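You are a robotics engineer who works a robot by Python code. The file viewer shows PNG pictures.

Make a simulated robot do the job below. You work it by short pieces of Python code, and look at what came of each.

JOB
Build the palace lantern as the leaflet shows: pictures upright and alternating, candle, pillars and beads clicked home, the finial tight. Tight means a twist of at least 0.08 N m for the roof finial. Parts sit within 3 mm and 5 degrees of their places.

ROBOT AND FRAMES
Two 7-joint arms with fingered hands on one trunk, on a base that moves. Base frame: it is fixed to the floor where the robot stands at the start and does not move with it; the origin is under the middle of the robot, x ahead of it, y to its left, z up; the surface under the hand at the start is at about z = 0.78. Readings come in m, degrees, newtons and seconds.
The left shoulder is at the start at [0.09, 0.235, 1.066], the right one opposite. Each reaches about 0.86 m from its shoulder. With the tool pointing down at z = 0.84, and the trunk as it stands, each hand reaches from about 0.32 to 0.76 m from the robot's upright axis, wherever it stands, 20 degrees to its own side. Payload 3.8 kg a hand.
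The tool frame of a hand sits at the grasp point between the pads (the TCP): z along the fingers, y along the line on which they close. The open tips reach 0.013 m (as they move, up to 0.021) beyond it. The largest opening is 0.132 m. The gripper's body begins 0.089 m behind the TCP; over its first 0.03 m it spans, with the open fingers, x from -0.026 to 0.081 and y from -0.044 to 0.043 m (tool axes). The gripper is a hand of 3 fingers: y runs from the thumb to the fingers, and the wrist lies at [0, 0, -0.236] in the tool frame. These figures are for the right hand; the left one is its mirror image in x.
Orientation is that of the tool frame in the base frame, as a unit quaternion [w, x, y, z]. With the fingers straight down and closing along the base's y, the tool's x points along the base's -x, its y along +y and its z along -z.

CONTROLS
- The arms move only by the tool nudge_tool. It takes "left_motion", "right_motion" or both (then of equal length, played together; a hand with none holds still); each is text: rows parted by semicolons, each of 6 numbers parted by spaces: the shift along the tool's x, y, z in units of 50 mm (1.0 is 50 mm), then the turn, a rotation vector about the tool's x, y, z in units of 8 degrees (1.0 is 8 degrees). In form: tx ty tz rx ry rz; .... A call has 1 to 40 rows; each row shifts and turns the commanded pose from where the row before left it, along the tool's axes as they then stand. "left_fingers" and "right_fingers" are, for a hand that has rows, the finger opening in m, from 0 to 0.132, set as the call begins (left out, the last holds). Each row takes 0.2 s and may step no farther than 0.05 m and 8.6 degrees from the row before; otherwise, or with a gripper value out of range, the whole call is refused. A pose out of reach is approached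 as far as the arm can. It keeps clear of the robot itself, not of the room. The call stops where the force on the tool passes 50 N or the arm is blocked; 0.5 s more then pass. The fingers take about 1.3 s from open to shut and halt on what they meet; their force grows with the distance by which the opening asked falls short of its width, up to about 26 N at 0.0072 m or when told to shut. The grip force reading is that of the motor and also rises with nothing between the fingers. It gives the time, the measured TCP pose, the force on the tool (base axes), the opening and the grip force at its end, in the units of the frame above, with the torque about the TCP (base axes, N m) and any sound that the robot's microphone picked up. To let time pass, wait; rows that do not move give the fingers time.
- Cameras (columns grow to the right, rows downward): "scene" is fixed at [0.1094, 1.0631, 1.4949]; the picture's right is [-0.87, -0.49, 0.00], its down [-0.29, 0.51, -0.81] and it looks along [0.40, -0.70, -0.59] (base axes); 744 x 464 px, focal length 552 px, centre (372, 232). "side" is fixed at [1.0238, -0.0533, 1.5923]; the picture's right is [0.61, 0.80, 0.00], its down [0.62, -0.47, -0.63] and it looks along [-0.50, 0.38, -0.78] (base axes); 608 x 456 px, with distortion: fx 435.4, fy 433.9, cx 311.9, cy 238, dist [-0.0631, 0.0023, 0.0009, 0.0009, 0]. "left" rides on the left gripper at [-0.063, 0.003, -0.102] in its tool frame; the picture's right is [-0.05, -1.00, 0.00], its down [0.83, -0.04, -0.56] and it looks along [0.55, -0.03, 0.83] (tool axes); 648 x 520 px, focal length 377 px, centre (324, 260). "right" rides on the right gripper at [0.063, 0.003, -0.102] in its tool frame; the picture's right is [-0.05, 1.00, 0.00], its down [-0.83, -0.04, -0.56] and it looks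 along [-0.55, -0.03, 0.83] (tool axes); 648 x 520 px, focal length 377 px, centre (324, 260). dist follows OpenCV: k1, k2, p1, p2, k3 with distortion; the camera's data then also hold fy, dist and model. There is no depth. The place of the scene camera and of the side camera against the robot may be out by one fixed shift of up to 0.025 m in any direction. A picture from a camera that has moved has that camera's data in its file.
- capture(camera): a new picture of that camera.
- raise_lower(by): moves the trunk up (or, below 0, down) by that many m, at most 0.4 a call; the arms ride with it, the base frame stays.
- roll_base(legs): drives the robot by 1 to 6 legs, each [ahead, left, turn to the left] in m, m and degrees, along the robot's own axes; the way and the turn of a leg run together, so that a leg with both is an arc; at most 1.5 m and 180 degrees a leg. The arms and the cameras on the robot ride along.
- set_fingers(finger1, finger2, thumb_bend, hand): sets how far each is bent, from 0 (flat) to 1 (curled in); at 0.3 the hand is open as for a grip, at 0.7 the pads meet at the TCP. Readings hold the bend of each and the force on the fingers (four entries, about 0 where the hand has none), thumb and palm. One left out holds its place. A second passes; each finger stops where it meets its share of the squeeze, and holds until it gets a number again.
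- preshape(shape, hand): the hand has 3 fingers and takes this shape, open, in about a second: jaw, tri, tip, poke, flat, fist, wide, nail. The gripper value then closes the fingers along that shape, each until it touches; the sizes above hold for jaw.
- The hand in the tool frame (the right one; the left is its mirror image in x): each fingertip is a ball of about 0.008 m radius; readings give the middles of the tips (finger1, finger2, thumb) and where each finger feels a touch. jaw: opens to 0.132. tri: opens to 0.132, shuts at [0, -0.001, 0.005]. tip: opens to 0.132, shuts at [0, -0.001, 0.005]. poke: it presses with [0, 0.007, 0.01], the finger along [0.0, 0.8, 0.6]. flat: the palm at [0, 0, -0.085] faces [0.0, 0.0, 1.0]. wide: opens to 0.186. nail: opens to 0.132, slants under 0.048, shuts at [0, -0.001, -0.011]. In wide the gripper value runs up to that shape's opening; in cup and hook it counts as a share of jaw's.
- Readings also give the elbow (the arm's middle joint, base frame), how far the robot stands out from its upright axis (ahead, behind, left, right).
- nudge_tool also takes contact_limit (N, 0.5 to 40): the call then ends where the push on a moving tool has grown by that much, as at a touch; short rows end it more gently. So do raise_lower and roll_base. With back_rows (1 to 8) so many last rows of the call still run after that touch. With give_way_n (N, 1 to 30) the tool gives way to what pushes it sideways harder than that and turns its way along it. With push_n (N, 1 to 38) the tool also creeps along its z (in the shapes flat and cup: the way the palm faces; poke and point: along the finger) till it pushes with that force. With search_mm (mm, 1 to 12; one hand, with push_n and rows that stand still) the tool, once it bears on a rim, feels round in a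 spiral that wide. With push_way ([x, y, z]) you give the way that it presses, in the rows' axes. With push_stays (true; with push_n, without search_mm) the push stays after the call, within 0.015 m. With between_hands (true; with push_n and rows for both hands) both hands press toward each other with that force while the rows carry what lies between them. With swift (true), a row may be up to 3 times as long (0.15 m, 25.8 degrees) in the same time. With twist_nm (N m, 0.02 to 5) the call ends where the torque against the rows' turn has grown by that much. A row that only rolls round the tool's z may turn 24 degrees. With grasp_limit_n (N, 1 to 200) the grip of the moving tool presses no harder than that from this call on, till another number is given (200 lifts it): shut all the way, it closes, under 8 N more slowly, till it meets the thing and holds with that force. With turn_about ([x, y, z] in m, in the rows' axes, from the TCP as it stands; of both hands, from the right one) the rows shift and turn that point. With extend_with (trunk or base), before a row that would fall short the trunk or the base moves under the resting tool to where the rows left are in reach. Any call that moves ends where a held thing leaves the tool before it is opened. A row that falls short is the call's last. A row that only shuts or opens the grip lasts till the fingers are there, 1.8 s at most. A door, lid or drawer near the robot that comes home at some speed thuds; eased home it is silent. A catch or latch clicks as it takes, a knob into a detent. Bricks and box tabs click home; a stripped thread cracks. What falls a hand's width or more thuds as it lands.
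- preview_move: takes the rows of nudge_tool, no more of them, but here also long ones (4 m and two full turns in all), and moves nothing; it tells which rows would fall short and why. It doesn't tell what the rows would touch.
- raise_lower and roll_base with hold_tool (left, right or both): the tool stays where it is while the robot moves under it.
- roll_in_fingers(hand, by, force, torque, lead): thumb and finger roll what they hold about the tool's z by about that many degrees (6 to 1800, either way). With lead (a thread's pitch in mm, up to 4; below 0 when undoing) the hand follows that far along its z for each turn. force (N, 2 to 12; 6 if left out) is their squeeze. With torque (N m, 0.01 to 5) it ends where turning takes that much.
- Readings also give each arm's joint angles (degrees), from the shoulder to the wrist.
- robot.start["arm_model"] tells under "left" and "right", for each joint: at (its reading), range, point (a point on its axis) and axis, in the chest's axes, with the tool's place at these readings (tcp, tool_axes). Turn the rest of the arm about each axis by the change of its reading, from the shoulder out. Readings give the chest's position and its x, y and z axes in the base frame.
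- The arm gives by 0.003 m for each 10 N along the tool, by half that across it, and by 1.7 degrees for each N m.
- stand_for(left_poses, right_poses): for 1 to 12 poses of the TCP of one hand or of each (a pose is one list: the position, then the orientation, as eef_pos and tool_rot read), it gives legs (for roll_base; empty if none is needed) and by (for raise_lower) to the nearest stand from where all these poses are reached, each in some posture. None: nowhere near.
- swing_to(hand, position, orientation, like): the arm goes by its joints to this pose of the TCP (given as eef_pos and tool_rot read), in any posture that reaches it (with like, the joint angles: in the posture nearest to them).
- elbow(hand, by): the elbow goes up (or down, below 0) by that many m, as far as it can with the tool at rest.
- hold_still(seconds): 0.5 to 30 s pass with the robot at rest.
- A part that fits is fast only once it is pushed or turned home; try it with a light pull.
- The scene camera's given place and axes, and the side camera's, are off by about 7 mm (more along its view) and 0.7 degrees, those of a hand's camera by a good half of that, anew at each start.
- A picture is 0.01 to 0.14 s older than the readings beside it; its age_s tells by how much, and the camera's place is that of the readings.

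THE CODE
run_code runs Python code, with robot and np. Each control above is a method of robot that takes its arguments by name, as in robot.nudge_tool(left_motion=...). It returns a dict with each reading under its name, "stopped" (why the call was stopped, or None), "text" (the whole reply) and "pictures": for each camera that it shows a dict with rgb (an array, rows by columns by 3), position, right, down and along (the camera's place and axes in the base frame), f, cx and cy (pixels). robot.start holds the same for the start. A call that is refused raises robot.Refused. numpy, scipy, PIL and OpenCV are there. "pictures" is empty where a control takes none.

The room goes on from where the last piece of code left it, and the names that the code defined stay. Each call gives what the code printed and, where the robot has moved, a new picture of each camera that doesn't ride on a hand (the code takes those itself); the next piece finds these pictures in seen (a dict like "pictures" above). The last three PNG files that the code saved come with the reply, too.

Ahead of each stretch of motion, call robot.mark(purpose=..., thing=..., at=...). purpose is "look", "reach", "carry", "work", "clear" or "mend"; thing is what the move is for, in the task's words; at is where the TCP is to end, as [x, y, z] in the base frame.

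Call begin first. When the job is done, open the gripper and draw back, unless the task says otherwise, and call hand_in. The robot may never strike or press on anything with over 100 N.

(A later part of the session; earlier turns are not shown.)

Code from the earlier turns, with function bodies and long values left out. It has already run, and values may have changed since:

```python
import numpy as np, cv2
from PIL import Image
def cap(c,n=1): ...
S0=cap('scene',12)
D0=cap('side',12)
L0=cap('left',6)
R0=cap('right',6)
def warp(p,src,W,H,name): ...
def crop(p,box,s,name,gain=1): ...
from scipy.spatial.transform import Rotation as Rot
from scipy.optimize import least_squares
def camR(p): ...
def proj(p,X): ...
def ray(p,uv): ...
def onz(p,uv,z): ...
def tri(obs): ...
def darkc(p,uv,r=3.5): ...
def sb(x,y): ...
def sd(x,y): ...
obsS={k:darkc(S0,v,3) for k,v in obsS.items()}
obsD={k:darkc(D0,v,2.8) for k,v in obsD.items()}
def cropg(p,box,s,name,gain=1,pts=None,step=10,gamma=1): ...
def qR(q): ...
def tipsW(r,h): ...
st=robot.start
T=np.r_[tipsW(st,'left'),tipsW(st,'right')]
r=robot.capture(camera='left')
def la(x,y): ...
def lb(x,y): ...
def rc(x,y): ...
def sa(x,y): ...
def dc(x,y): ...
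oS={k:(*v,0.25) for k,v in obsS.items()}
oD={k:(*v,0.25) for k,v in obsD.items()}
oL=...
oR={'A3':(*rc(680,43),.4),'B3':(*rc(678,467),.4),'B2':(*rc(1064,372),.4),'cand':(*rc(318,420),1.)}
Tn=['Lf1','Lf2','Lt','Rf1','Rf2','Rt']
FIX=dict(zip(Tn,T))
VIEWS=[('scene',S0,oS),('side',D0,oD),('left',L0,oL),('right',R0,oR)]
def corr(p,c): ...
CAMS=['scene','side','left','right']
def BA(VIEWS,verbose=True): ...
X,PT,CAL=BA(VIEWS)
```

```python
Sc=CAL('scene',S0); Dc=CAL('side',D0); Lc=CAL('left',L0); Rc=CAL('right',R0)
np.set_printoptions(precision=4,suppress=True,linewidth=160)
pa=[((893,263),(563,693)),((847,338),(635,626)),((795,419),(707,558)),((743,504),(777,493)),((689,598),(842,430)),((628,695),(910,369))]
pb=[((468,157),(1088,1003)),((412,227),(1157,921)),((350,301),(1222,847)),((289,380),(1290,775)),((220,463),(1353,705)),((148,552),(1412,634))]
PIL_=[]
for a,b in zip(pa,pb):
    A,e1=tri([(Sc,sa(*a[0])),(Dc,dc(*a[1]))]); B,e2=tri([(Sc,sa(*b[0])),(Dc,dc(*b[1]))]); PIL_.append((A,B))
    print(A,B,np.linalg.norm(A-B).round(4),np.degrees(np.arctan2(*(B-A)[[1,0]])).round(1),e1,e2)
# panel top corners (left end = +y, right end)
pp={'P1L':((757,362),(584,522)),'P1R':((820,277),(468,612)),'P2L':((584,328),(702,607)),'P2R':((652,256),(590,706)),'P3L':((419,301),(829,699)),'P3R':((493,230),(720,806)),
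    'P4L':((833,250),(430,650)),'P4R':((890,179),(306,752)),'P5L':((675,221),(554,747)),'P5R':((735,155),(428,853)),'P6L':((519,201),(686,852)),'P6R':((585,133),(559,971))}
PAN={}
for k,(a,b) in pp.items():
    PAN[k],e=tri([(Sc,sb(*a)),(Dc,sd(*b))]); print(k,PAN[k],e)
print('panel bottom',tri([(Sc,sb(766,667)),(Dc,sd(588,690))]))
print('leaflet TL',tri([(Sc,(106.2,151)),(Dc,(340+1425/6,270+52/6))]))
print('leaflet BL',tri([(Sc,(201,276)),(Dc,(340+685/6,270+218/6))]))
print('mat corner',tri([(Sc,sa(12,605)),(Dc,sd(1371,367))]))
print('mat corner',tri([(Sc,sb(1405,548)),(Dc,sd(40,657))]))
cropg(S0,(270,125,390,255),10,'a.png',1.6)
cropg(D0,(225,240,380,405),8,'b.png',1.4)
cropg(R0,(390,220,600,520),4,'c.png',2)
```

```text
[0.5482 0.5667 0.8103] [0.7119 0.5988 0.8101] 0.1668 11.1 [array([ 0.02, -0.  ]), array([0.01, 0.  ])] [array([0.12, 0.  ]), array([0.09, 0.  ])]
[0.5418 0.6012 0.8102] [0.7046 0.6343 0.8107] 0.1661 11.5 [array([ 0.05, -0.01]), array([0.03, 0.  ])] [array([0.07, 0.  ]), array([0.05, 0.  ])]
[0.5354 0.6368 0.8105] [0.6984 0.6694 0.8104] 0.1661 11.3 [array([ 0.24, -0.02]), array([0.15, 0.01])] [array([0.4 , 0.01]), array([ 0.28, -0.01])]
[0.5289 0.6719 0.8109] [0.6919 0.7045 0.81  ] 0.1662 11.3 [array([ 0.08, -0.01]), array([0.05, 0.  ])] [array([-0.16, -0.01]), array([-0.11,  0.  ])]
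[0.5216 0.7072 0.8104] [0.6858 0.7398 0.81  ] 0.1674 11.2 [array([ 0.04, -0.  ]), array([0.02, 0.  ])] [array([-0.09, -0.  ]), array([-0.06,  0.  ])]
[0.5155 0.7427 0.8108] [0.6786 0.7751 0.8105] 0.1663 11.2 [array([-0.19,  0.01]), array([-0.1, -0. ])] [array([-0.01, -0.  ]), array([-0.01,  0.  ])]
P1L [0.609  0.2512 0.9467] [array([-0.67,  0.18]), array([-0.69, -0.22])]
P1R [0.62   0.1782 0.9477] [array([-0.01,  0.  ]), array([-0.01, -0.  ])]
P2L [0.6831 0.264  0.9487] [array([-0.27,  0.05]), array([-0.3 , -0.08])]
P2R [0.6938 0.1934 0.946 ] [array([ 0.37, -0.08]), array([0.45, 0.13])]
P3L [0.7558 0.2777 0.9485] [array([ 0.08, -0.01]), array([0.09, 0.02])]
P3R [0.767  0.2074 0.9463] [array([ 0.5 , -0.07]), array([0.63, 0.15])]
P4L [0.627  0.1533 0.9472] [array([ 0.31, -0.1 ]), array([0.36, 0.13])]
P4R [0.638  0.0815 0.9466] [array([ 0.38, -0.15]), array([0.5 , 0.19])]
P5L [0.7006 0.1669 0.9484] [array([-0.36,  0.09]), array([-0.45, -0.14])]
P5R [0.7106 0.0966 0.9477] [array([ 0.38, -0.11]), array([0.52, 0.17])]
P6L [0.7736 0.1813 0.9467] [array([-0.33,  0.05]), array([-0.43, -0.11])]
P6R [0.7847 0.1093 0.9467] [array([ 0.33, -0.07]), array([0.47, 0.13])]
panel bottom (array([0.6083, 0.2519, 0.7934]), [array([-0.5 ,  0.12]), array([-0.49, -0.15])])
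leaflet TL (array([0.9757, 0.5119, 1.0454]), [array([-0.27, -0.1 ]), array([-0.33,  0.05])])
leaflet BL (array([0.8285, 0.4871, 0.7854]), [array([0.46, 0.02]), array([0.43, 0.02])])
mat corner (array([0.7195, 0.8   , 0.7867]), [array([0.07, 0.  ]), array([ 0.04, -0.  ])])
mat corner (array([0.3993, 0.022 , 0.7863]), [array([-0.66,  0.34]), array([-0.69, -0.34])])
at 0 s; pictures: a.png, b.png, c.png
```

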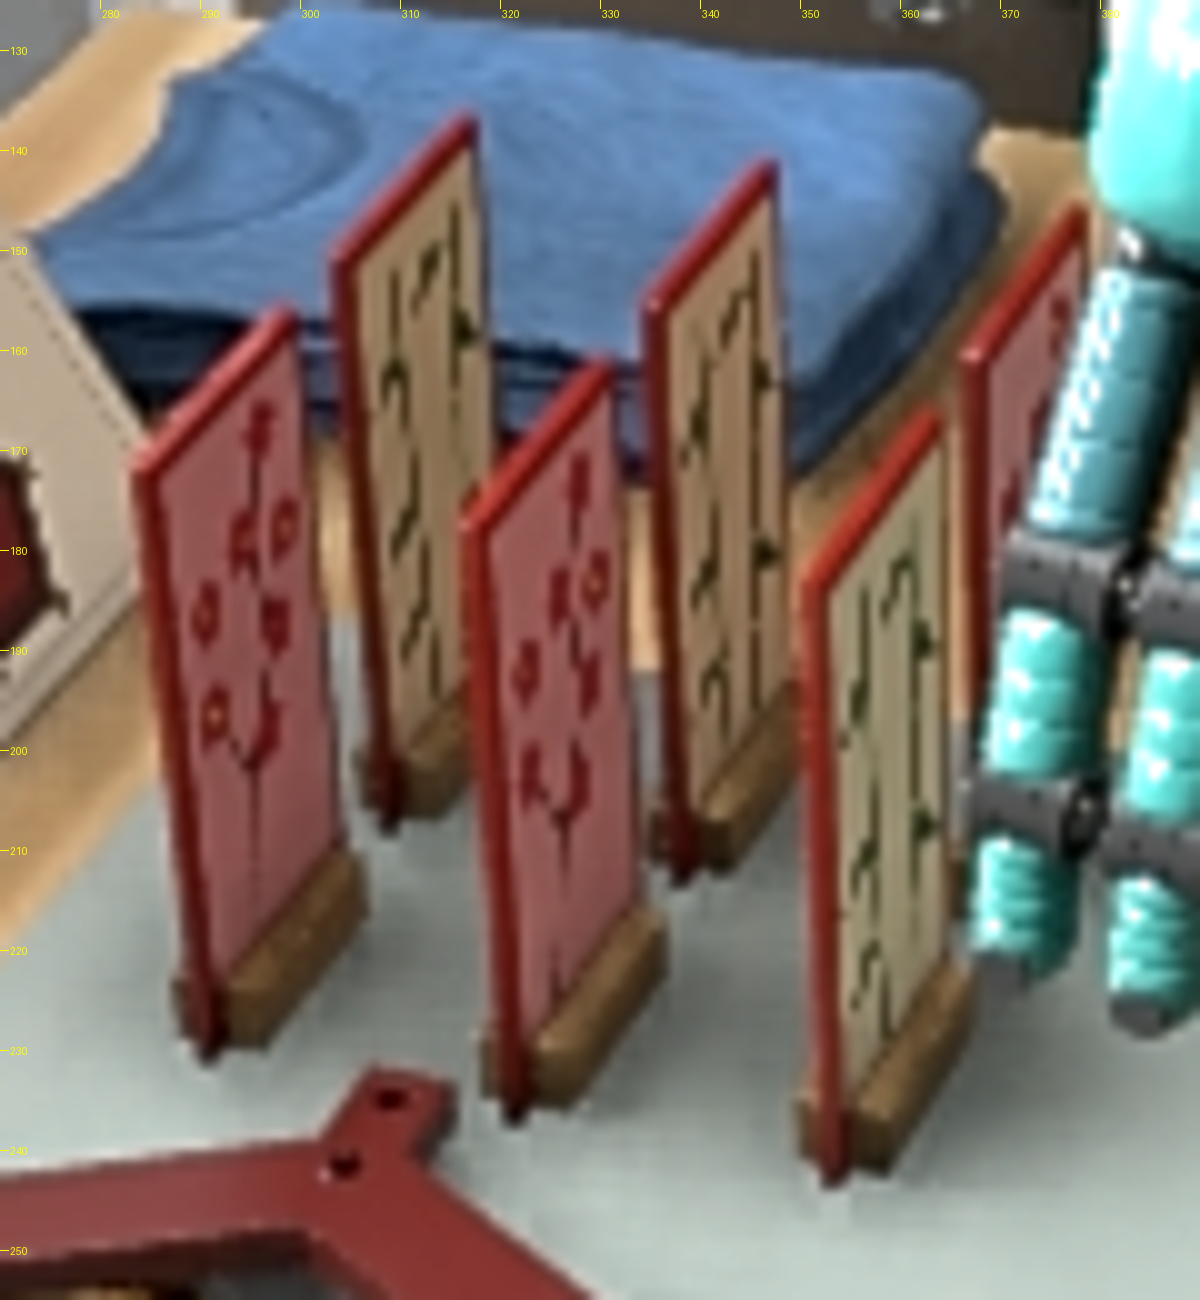

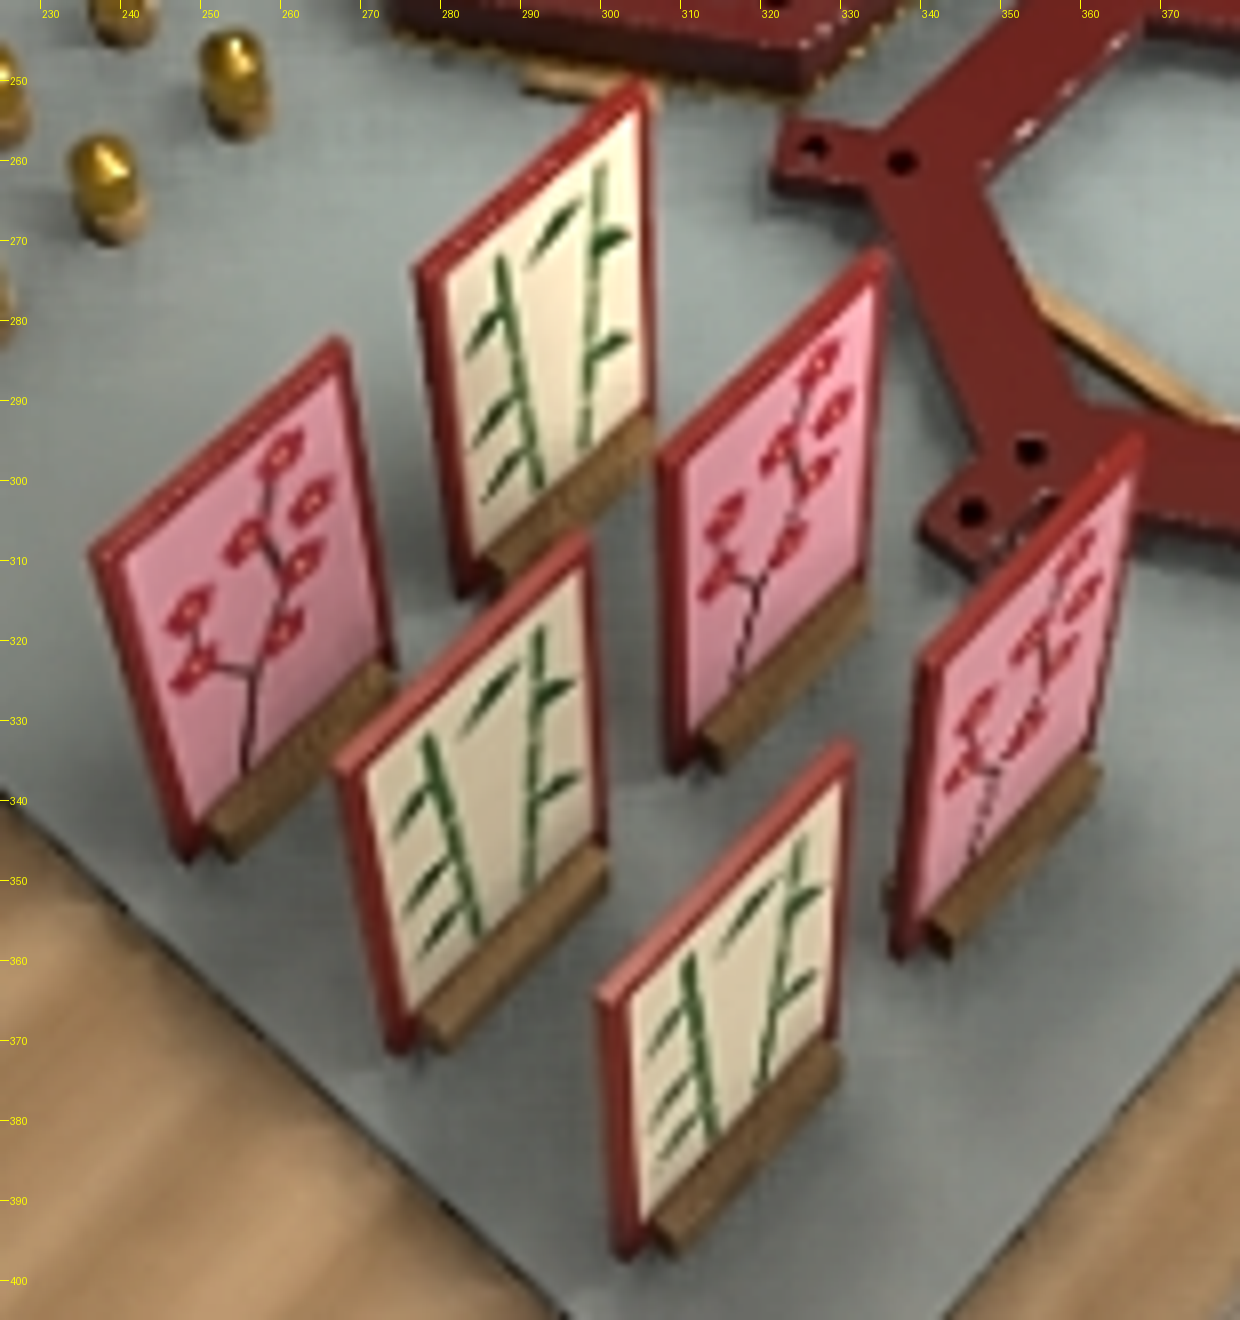

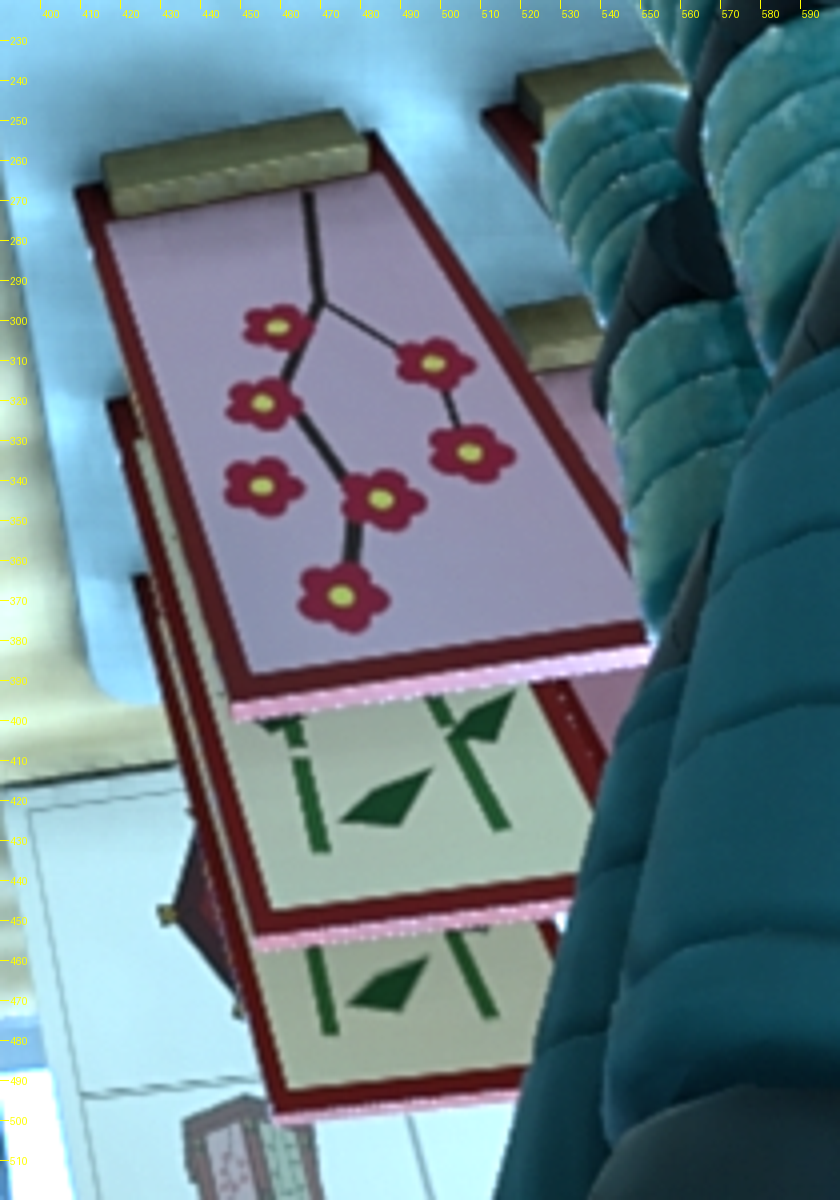

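```python
S1=cap('scene',40); D1=cap('side',40)
def nn(p,box,s,name,gain=1.6):
    a=np.clip(p['rgb'].astype(float)*gain,0,255).astype(np.uint8)
    im=Image.fromarray(a).crop(box); im=im.resize((im.width*s,im.height*s),Image.NEAREST); im.save(name)
nn(D1,(430,375,490,440),18,'a.png',1.8)
nn(S1,(188,85,252,150),18,'b.png',1.8)
nn(D1,(395,345,470,395),18,'c.png',1.8)
```

```text
at 0 s; pictures: a.png, b.png, c.png
```

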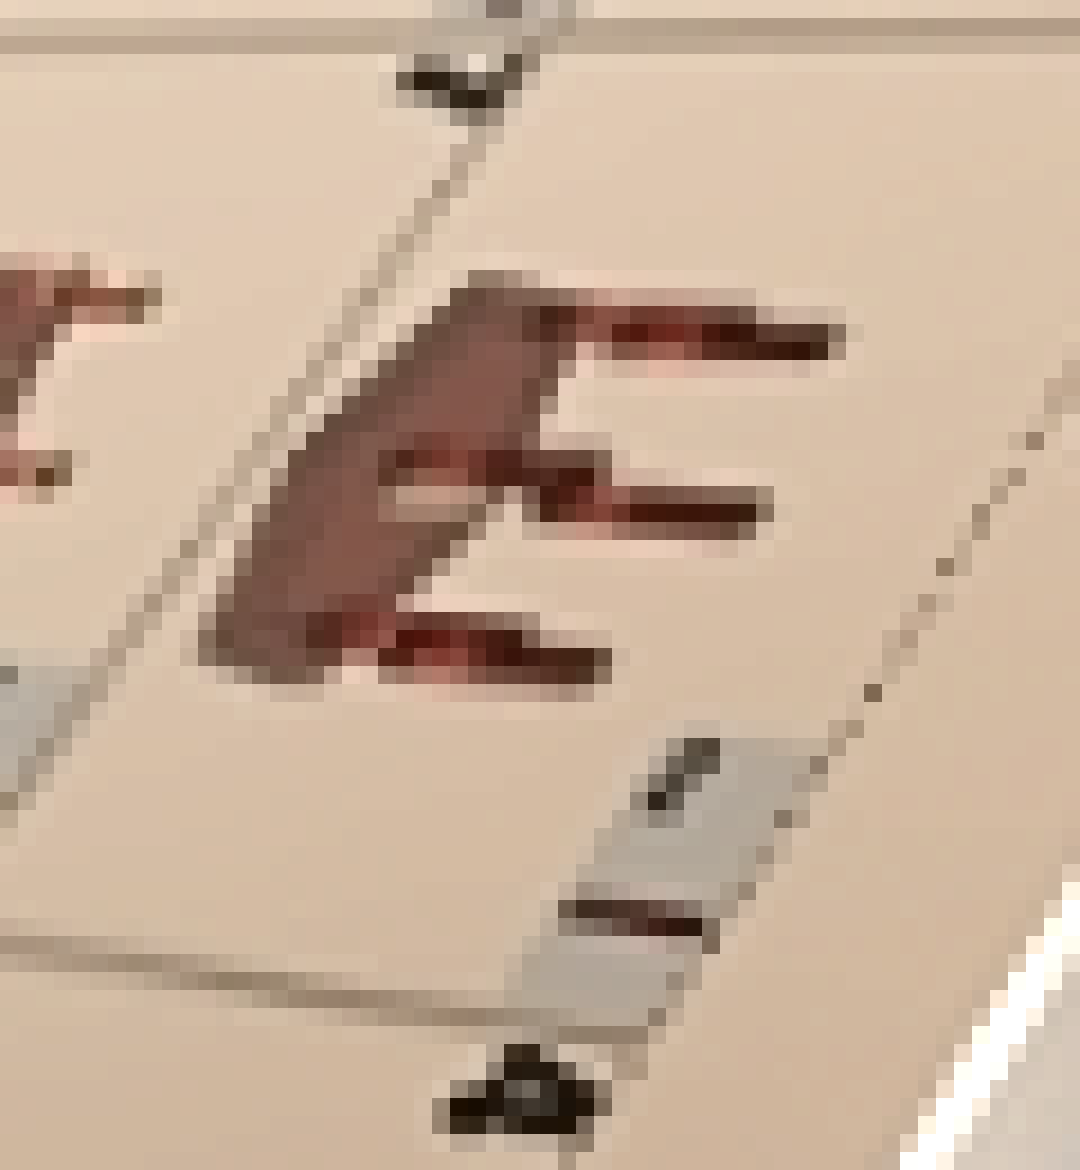

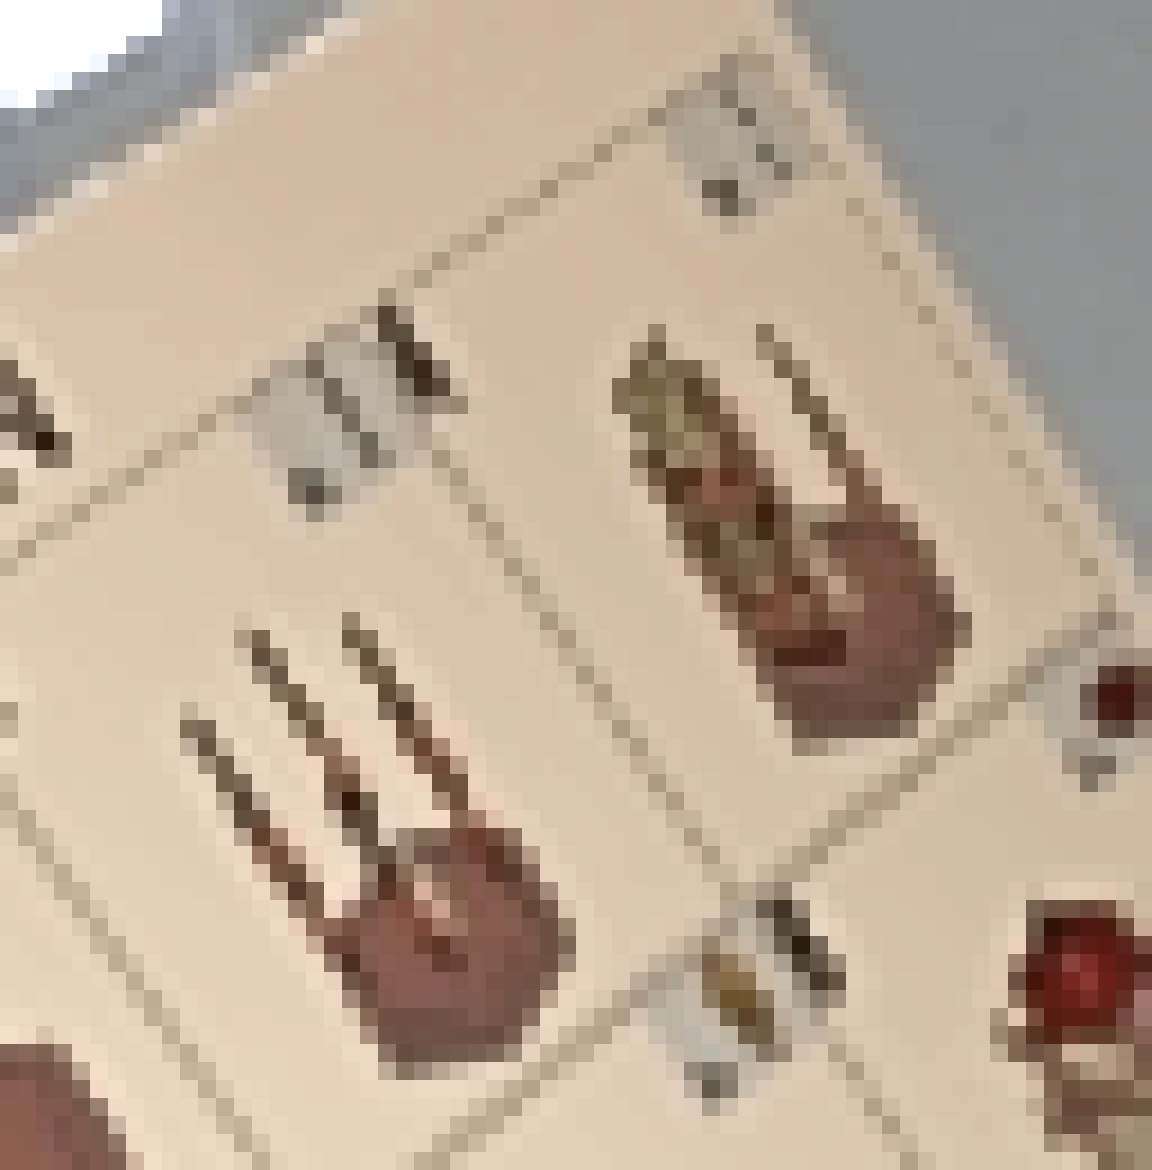

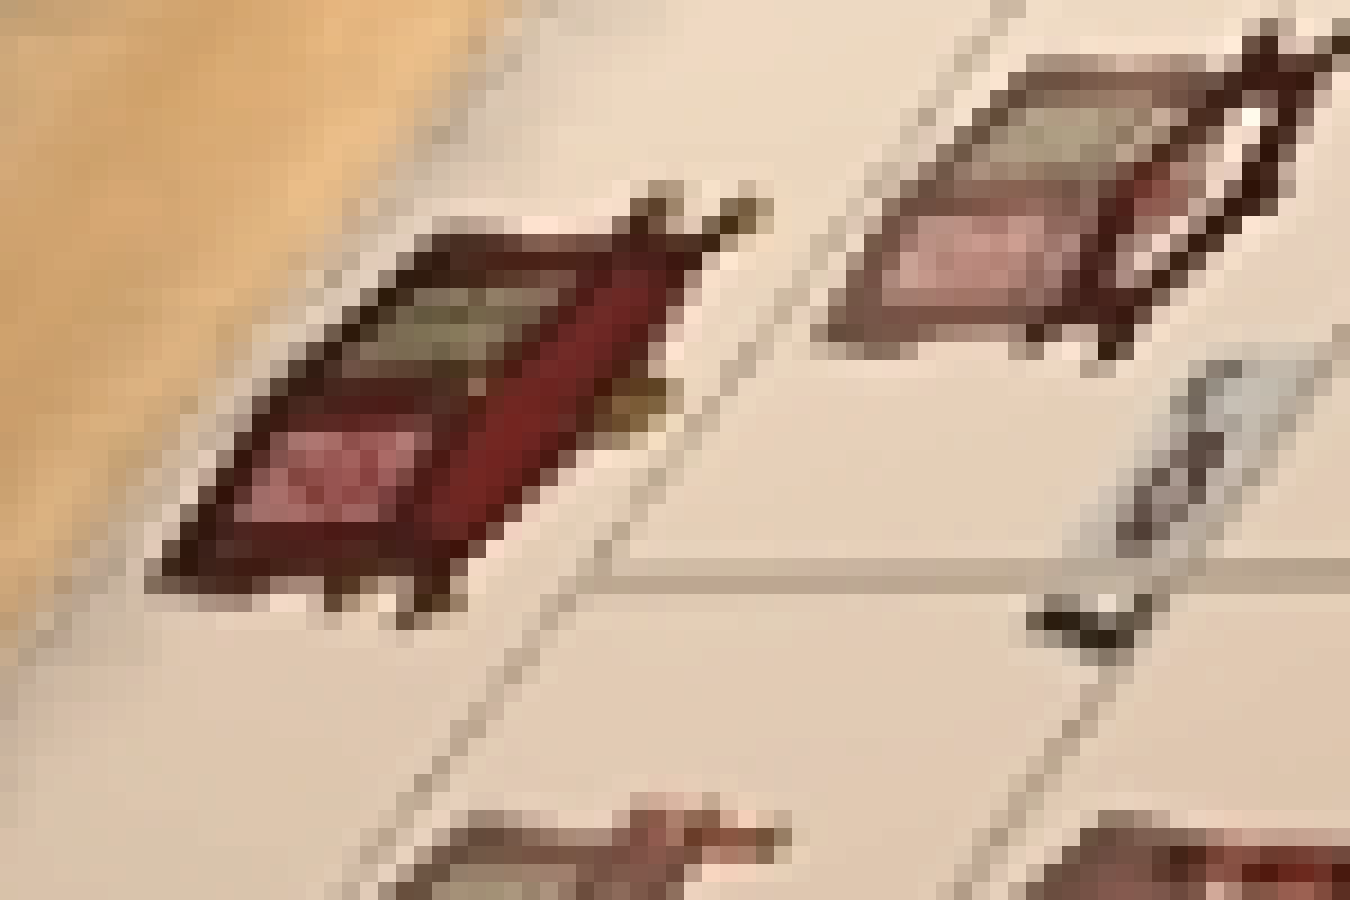

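```python
R1=cap('right',20)
im=cropg(R1,(420,480,490,520),16,None,2.2).rotate(180); im.save('a.png')
AM=robot.start['arm_model']
def FKc(h,q):
    m=AM[h]; R=np.eye(3); t=np.zeros(3); pts=[]; axs=[]
    for i in range(7):
        a=np.array(m['axis'][i]); a=a/np.linalg.norm(a); p=np.array(m['point'][i])
        pts.append(R@p+t); axs.append(R@a)
        Ri=Rot.from_rotvec(a*np.radians(q[i]-m['at'][i])).as_matrix()
        t=t+R@(p-Ri@p); R=R@Ri
    return R@np.array(m['tcp'])+t, R@np.array(m['tool_axes']).T, np.array(pts), np.array(axs)
Cp=np.array(st['chest position']); Ca=np.array(st['chest axes']).T
for h in ('left','right'):
    p,R,pts,_=FKc(h,AM[h]['at']); print(Cp+Ca@p,(Ca@R).round(2)); print(Cp+pts@Ca.T)
print(st['text'])
```

```text
[0.4213 0.4013 1.0567] [[-1. -0.  0.]
 [-0.  1. -0.]
 [-0. -0. -1.]]
[[0.061  0.1737 1.054 ]
 [0.0898 0.2352 1.0661]
 [0.1121 0.3265 1.0889]
 [0.1883 0.5301 1.1565]
 [0.2709 0.5061 1.2069]
 [0.4213 0.4015 1.293 ]
 [0.4213 0.4014 1.2381]]
[0.4815 0.0086 1.0055] [[-1.  0.  0.]
 [ 0.  1. -0.]
 [-0. -0. -1.]]
[[ 0.061  -0.1741  1.054 ]
 [ 0.0903 -0.2341  1.0715]
 [ 0.1856 -0.2475  1.0803]
 [ 0.4108 -0.252   1.1133]
 [ 0.4531 -0.1723  1.1559]
 [ 0.4815  0.0086  1.2419]
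 [ 0.4814  0.0086  1.1868]]
time_s: 0.0
left_eef_pos: [0.4218, 0.4015, 1.0567]
left_tool_rot: [0.0, 0.0, 1.0, 0.0]
left_contact_force: [0.6, 0.4, -0.3]
left_wrist_torque: [0.02, 0.02, 0.01]
left_opening: 0.1318
left_grasp_force: 0.1
left_shape: jaw
left_bend: [0.3, 0.3, 0.3]
left_finger forces: [0.0, 0.0, 0.0, 0.0, 0.0, 0.0]
left_fingertips: [[-0.012, 0.0737, 0.0049], [0.0121, 0.0744, 0.0057], [0.0002, -0.0747, 0.0037]]
left_joint angles: [103.9, 101.6, -43.4, 102.5, -68.2, 115.2, -55.1]
left_elbow: [0.1865, 0.5317, 1.1577]
right_eef_pos: [0.4818, 0.0089, 1.0054]
right_tool_rot: [0.0, 0.0, 1.0, 0.0]
right_contact_force: [-0.2, -0.3, -0.3]
right_wrist_torque: [-0.02, 0.01, 0.01]
right_opening: 0.1319
right_grasp_force: 0.0
right_shape: jaw
right_bend: [0.3, 0.3, 0.3]
right_finger forces: [0.1, 0.0, 0.0, 0.1, 0.0, 0.0]
right_fingertips: [[0.0121, 0.0738, 0.0057], [-0.0119, 0.074, 0.005], [0.0001, -0.0752, 0.0038]]
right_joint angles: [119.9, 34.2, -50.7, 87.0, 94.3, -115.2, -8.9]
right_elbow: [0.4117, -0.2527, 1.113]
trunk travel left (down, up): [-0.364, 0.118]
robot x, y, heading: [-0.0014, -0.0029, -0.0]
stands out: [0.524, 0.28, 0.599, 0.321]
chest position: [0.0433, -0.0002, 1.0633]
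chest axes: [[0.8842, 0.0, -0.4671], [0.0, 1.0, 0.0], [0.4671, 0.0, 0.8842]]
at 0 s; pictures: a.png
```

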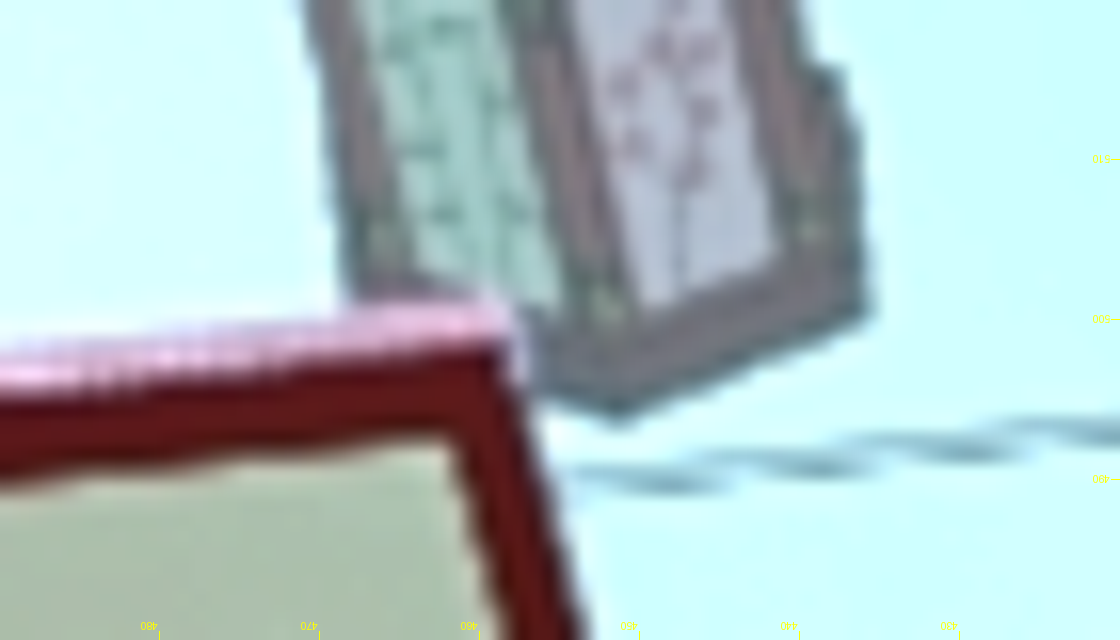

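```python
def ony(p,uv,y):
    d=ray(p,uv); return p['position']+d*(y-p['position'][1])/d[1]
for uv in [(600,150),(597,200),(603,260),(618,300),(640,330),(680,350)]: print('torso',uv,ony(Sc,uv,0).round(3))
print('knee',ony(Sc,(571,411),.17),ony(Sc,(551,405),.12),ony(Sc,(588,351),-.07))
for uv in [(120,224),(430,188),(647,162)]: print('edge',onz(Lc,uv,.785))
cropg(S0,(430,200,744,464),4,'a.png',1.8,step=20)
cropg(L0,(380,170,648,520),3.5,'b.png',1.8,step=20)
cropg(D0,(0,40,260,456),3,'c.png',1.8,step=20)
```

```text
torso (600, 150) [0.186 0.    1.011]
torso (597, 200) [0.167 0.    0.9  ]
torso (603, 260) [0.122 0.    0.759]
torso (618, 300) [0.068 0.    0.665]
torso (640, 330) [0.004 0.    0.601]
torso (680, 350) [-0.084  0.     0.582]
knee [0.0894 0.17   0.4512] [0.1354 0.12   0.3846] [ 0.0932 -0.07    0.4152]
edge [0.2708 0.6243 0.785 ]
edge [0.3323 0.2845 0.785 ]
edge [0.3724 0.0685 0.785 ]
at 0 s; pictures: a.png, b.png, c.png
```

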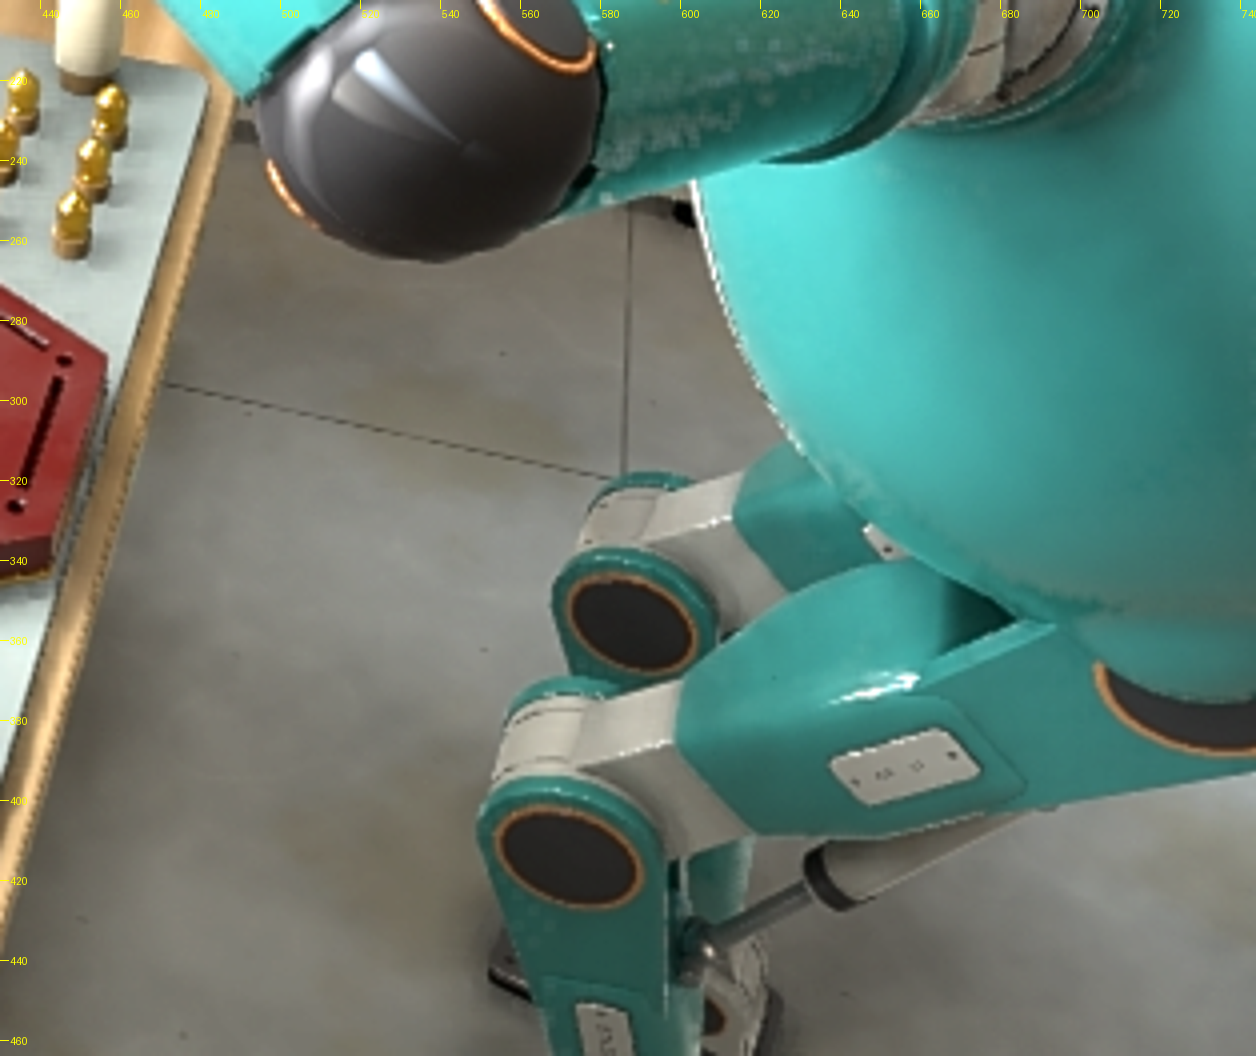

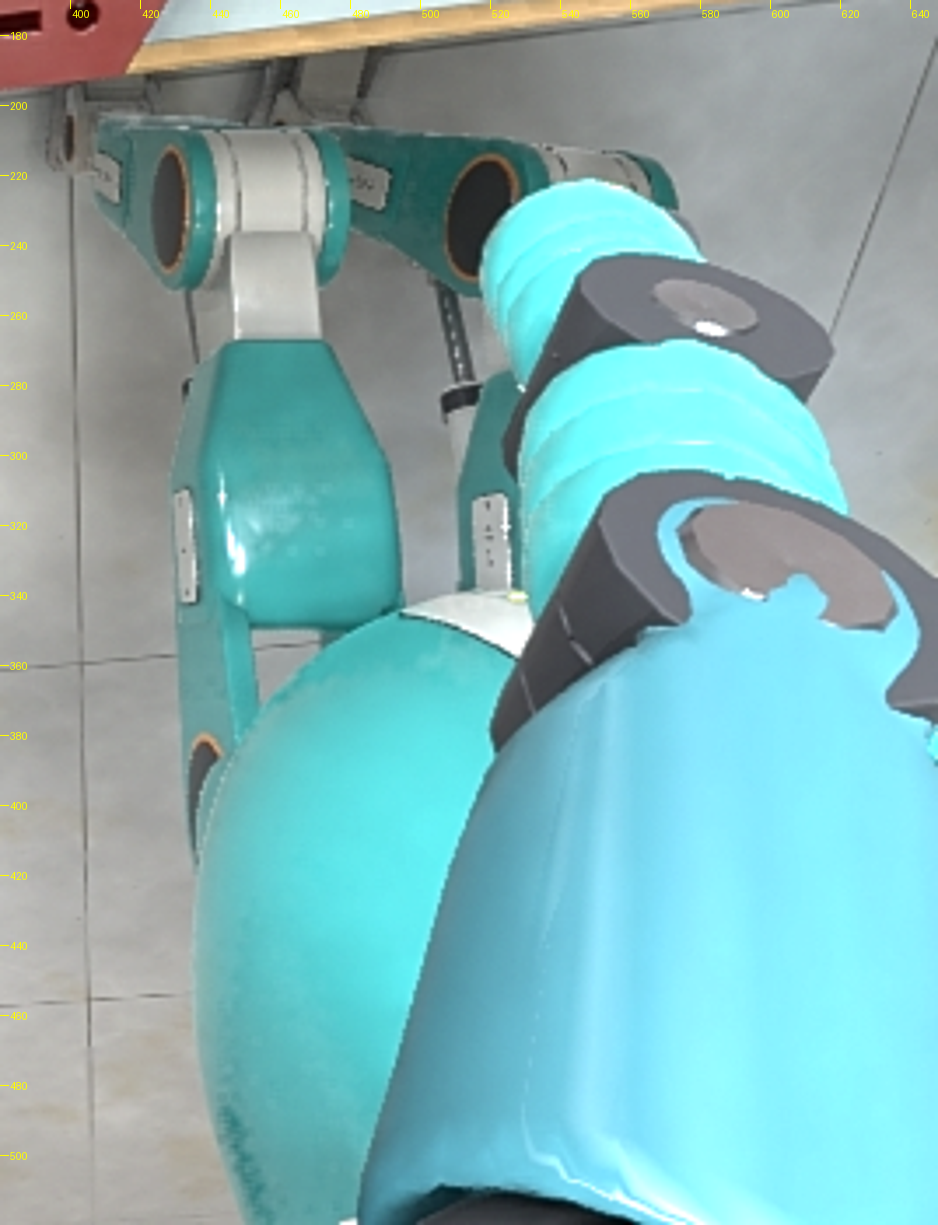

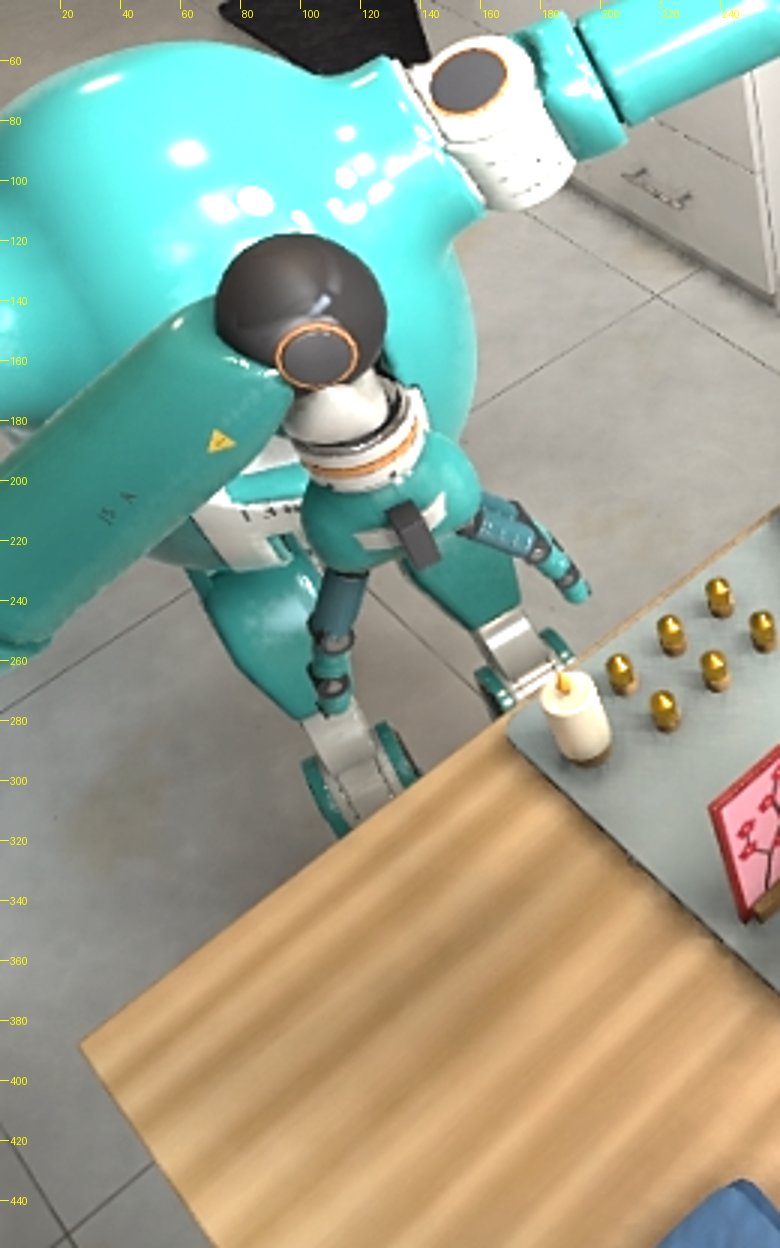

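```python
KA=np.radians(10.8)
def Rz(a): return Rot.from_rotvec([0,0,a]).as_matrix()
K=Rz(KA); U,V,Z=K.T
def kit(u,v,z): return K@np.array([u,v,z])
def tokit(p): return np.asarray(p)@K
def Rdown(yawdeg):  # tool down; yaw 0 = start orientation turned with the kit
    return Rz(KA+np.radians(yawdeg))@np.diag([-1.,1,-1])
def Rhor(yawdeg,pitch=0):  # left hand, tool z horizontal at kit yaw, tool x down (camera up); pitch>0 points down
    return Rz(KA+np.radians(yawdeg))@Rot.from_rotvec([0,np.radians(-90+pitch),0]).as_matrix()@np.diag([-1.,1,-1])
def Rq(R):
    q=Rot.from_matrix(R).as_quat(); return [float(q[3]),*map(float,q[:3])]
def IK(h,p,R,chest,q0=None,tries=8,seed=0):
    cp,ca=chest; pc=ca.T@(p-cp); Rc_=ca.T@R
    lo,hi=np.array(AM[h]['range']).T; rng=np.random.default_rng(seed); best=None
    def f(q):
        a,B,_,_=FKc(h,q); m=np.minimum(q-lo,hi-q)
        return np.r_[(a-pc)*1000,Rot.from_matrix(B@Rc_.T).as_rotvec()*300,np.clip(25-m,0,None)*.01]
    for t in range(tries):
        s=np.array(q0 if (t==0 and q0 is not None) else AM[h]['at'] if t<=1 else rng.uniform(lo,hi))
        r=least_squares(f,np.clip(s,lo+1,hi-1),bounds=(lo,hi),max_nfev=60)
        e=np.linalg.norm(r.fun[:6]); m=np.minimum(r.x-lo,hi-r.x).min()
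        sc=(e if e>1 else 0,-m)
        if best is None or sc<best[0]: best=(sc,r.x,e,m)
        if e<1 and m>15: break
    return best[1:]
def chest_at(u,v,hd=10.8,dz=0):
    Rh=Rz(np.radians(hd)); return kit(u,v,dz)+Rh@Cp,Rh@Ca
Ck=tokit(PT['bc']); print(Ck,[tokit(PT[k]).round(3) for k in ['cand','stud','fin','A1','B3']],tokit(X[32:35]))
def hole(i,R=.1): a=np.radians(30+60*i); return Ck[0]+R*np.cos(a),Ck[1]+R*np.sin(a)
tests=[('right','candpick',kit(.46,-.023,.85),Rdown(0)),('right','candplace',kit(.501,.301,.875),Rdown(0)),
('right','P6',kit(.793,-.004,.96),Rdown(90)),('right','P6b',kit(.793,-.004,.96),Rdown(-90)),('right','P3',kit(.793,.096,1.0),Rdown(90)),
('right','slotnear',kit(.414,.301,1.0),Rdown(90)),('right','slotleft',kit(.458,.376,1.0),Rdown(30)),('right','slotfarleft',kit(.544,.376,1.0),Rdown(150)),
('right','beadleft',kit(.501,.426,1.0),Rdown(0)),('right','beadnear',kit(.393,.24,1.0),Rdown(0)),('right','finial',kit(.501,.301,1.08),Rdown(0)),('left','finial',kit(.501,.301,1.08),Rdown(0)),
('left','pil1',kit(.76,.455,.81),Rdown(0)),('left','pil6',kit(.76,.634,.81),Rdown(0)),
('left','ins5',kit(*hole(5),.93),Rhor(-70)),('left','ins4',kit(*hole(4),.93),Rhor(-70)),('left','ins3',kit(*hole(3),.93),Rhor(-70)),('left','ins2',kit(*hole(2),.93),Rhor(-70)),('left','ins1',kit(*hole(1),.93),Rhor(-70))]
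import time; t0=time.time()
for stand in [(.08,.30),(.13,.30)]:
    print(stand)
    for h,n,p,R in tests:
        q,e,m=IK(h,p,R,chest_at(*stand),tries=4); print(f'{h:5} {n:12} err {e:5.1f} margin {m:4.0f}',q.round(0))
print(time.time()-t0)
```

```text
[0.5011 0.3009 0.8217] [array([ 0.46 , -0.023,  0.866]), array([0.493, 0.565, 0.873]), array([0.615, 0.6  , 0.84 ]), array([0.437, 0.134, 0.829]), array([0.485, 0.031, 0.829])] [0.7357 0.2833 0.8138]
(0.08, 0.3)
right candpick     err   0.0 margin   13 [ 64. 100. -33. 131.  98. -85. -37.]
right candplace    err   0.0 margin   20 [114.  41. -69. 109.  94. -95.   3.]
right P6           err  12.7 margin    9 [ 129.   39. -117.   11.  -51.   96.   -2.]
right P6b          err  12.6 margin    9 [ 128.   29.  103.   11.  -92. -100.  -12.]
right P3           err  17.2 margin    0 [ 132.   31.  -91.   11.  105. -101. -172.]
right slotnear     err   0.0 margin   17 [131.  44. -63. 117. 115. -98. -74.]
right slotleft     err   0.0 margin   17 [135.  32. -68.  98. 111. -98. -22.]
right slotfarleft  err   0.0 margin   12 [ 131.   29.  -67.   81.  103. -103. -157.]
right beadleft     err   0.0 margin   19 [139.  24. -74.  80. 110. -96.  -2.]
right beadnear     err   0.0 margin   16 [129.  55. -58. 128. 119. -98.  17.]
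right finial       err   0.0 margin   13 [ 143.   46.  -72.   93.  120. -102.   -6.]
left  finial       err   0.0 margin   19 [150.  47. -82.  93. -55.  96. -10.]
left  pil1         err   0.0 margin   28 [112.  38. -78.  45. -87.  87. -59.]
left  pil6         err   0.0 margin   24 [102.  52. -61.  43. -98.  91. -77.]
left  ins5         err   0.0 margin   26 [  67.   56.  -49.  118. -102.    6. -104.]
left  ins4         err   0.0 margin   14 [  36.    2.  -15.  130. -125.   60. -123.]
left  ins3         err  12.4 margin    0 [  16.  -23.   -4.  144. -122.   88. -143.]
left  ins2         err  18.2 margin    0 [  15.   33.   -0.  144.  -87.   47. -135.]
left  ins1         err   0.0 margin   12 [  23.   61.   -5.  132.  -55.   27. -153.]
(0.13, 0.3)
right candpick     err   0.0 margin    4 [ 43. 115. -17. 140. 103. -72. -36.]
right candplace    err   0.0 margin   18 [113.  40. -66. 118.  94. -97.  13.]
right P6           err   0.0 margin   10 [ 124.   58.  -82.   48.  100.  -98. -162.]
right P6b          err   0.0 margin   15 [ 122.   58.  -78.   48.   98. -100.   18.]
right P3           err   0.0 margin   22 [ 139.   47. -108.   44.  -57.   93.   23.]
right slotnear     err   0.0 margin   18 [132.  41. -59. 124. 117. -97. -63.]
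right slotleft     err   0.0 margin   20 [137.  32. -67. 106. 114. -95. -13.]
right slotfarleft  err   0.0 margin   14 [ 133.   31.  -67.   91.  107. -101. -148.]
right beadleft     err   0.0 margin   19 [139.  24. -70.  89. 111. -96.   8.]
right beadnear     err   0.0 margin    9 [ 126.   49.  -50.  135.  122. -100.   30.]
right finial       err   0.0 margin   16 [146.  47. -72. 102. 124. -99.   2.]
left  finial       err   0.0 margin   19 [150.  49. -77. 102. -53.  96.  -1.]
left  pil1         err   0.0 margin   29 [110.  48. -77.  68. -88.  86. -46.]
left  pil6         err   0.0 margin   25 [ 97.  64. -62.  67. -94.  90. -65.]
left  ins5         err   0.0 margin   17 [  54.   49.  -36.  127. -119.   18.  -94.]
left  ins4         err   0.0 margin    6 [  29.    2.  -20.  138. -130.   60. -121.]
left  ins3         err  40.6 margin    0 [   3.  -23.  -10.  144. -117.   85. -152.]
left  ins2         err  47.1 margin    0 [   6.   30.    0.  144.  -78.   49. -149.]
left  ins1         err   0.0 margin    4 [  13.   54.    2.  140.  -66.   32. -145.]
7.524855375289917
at 0 s; pictures: none, as the robot has not moved
```

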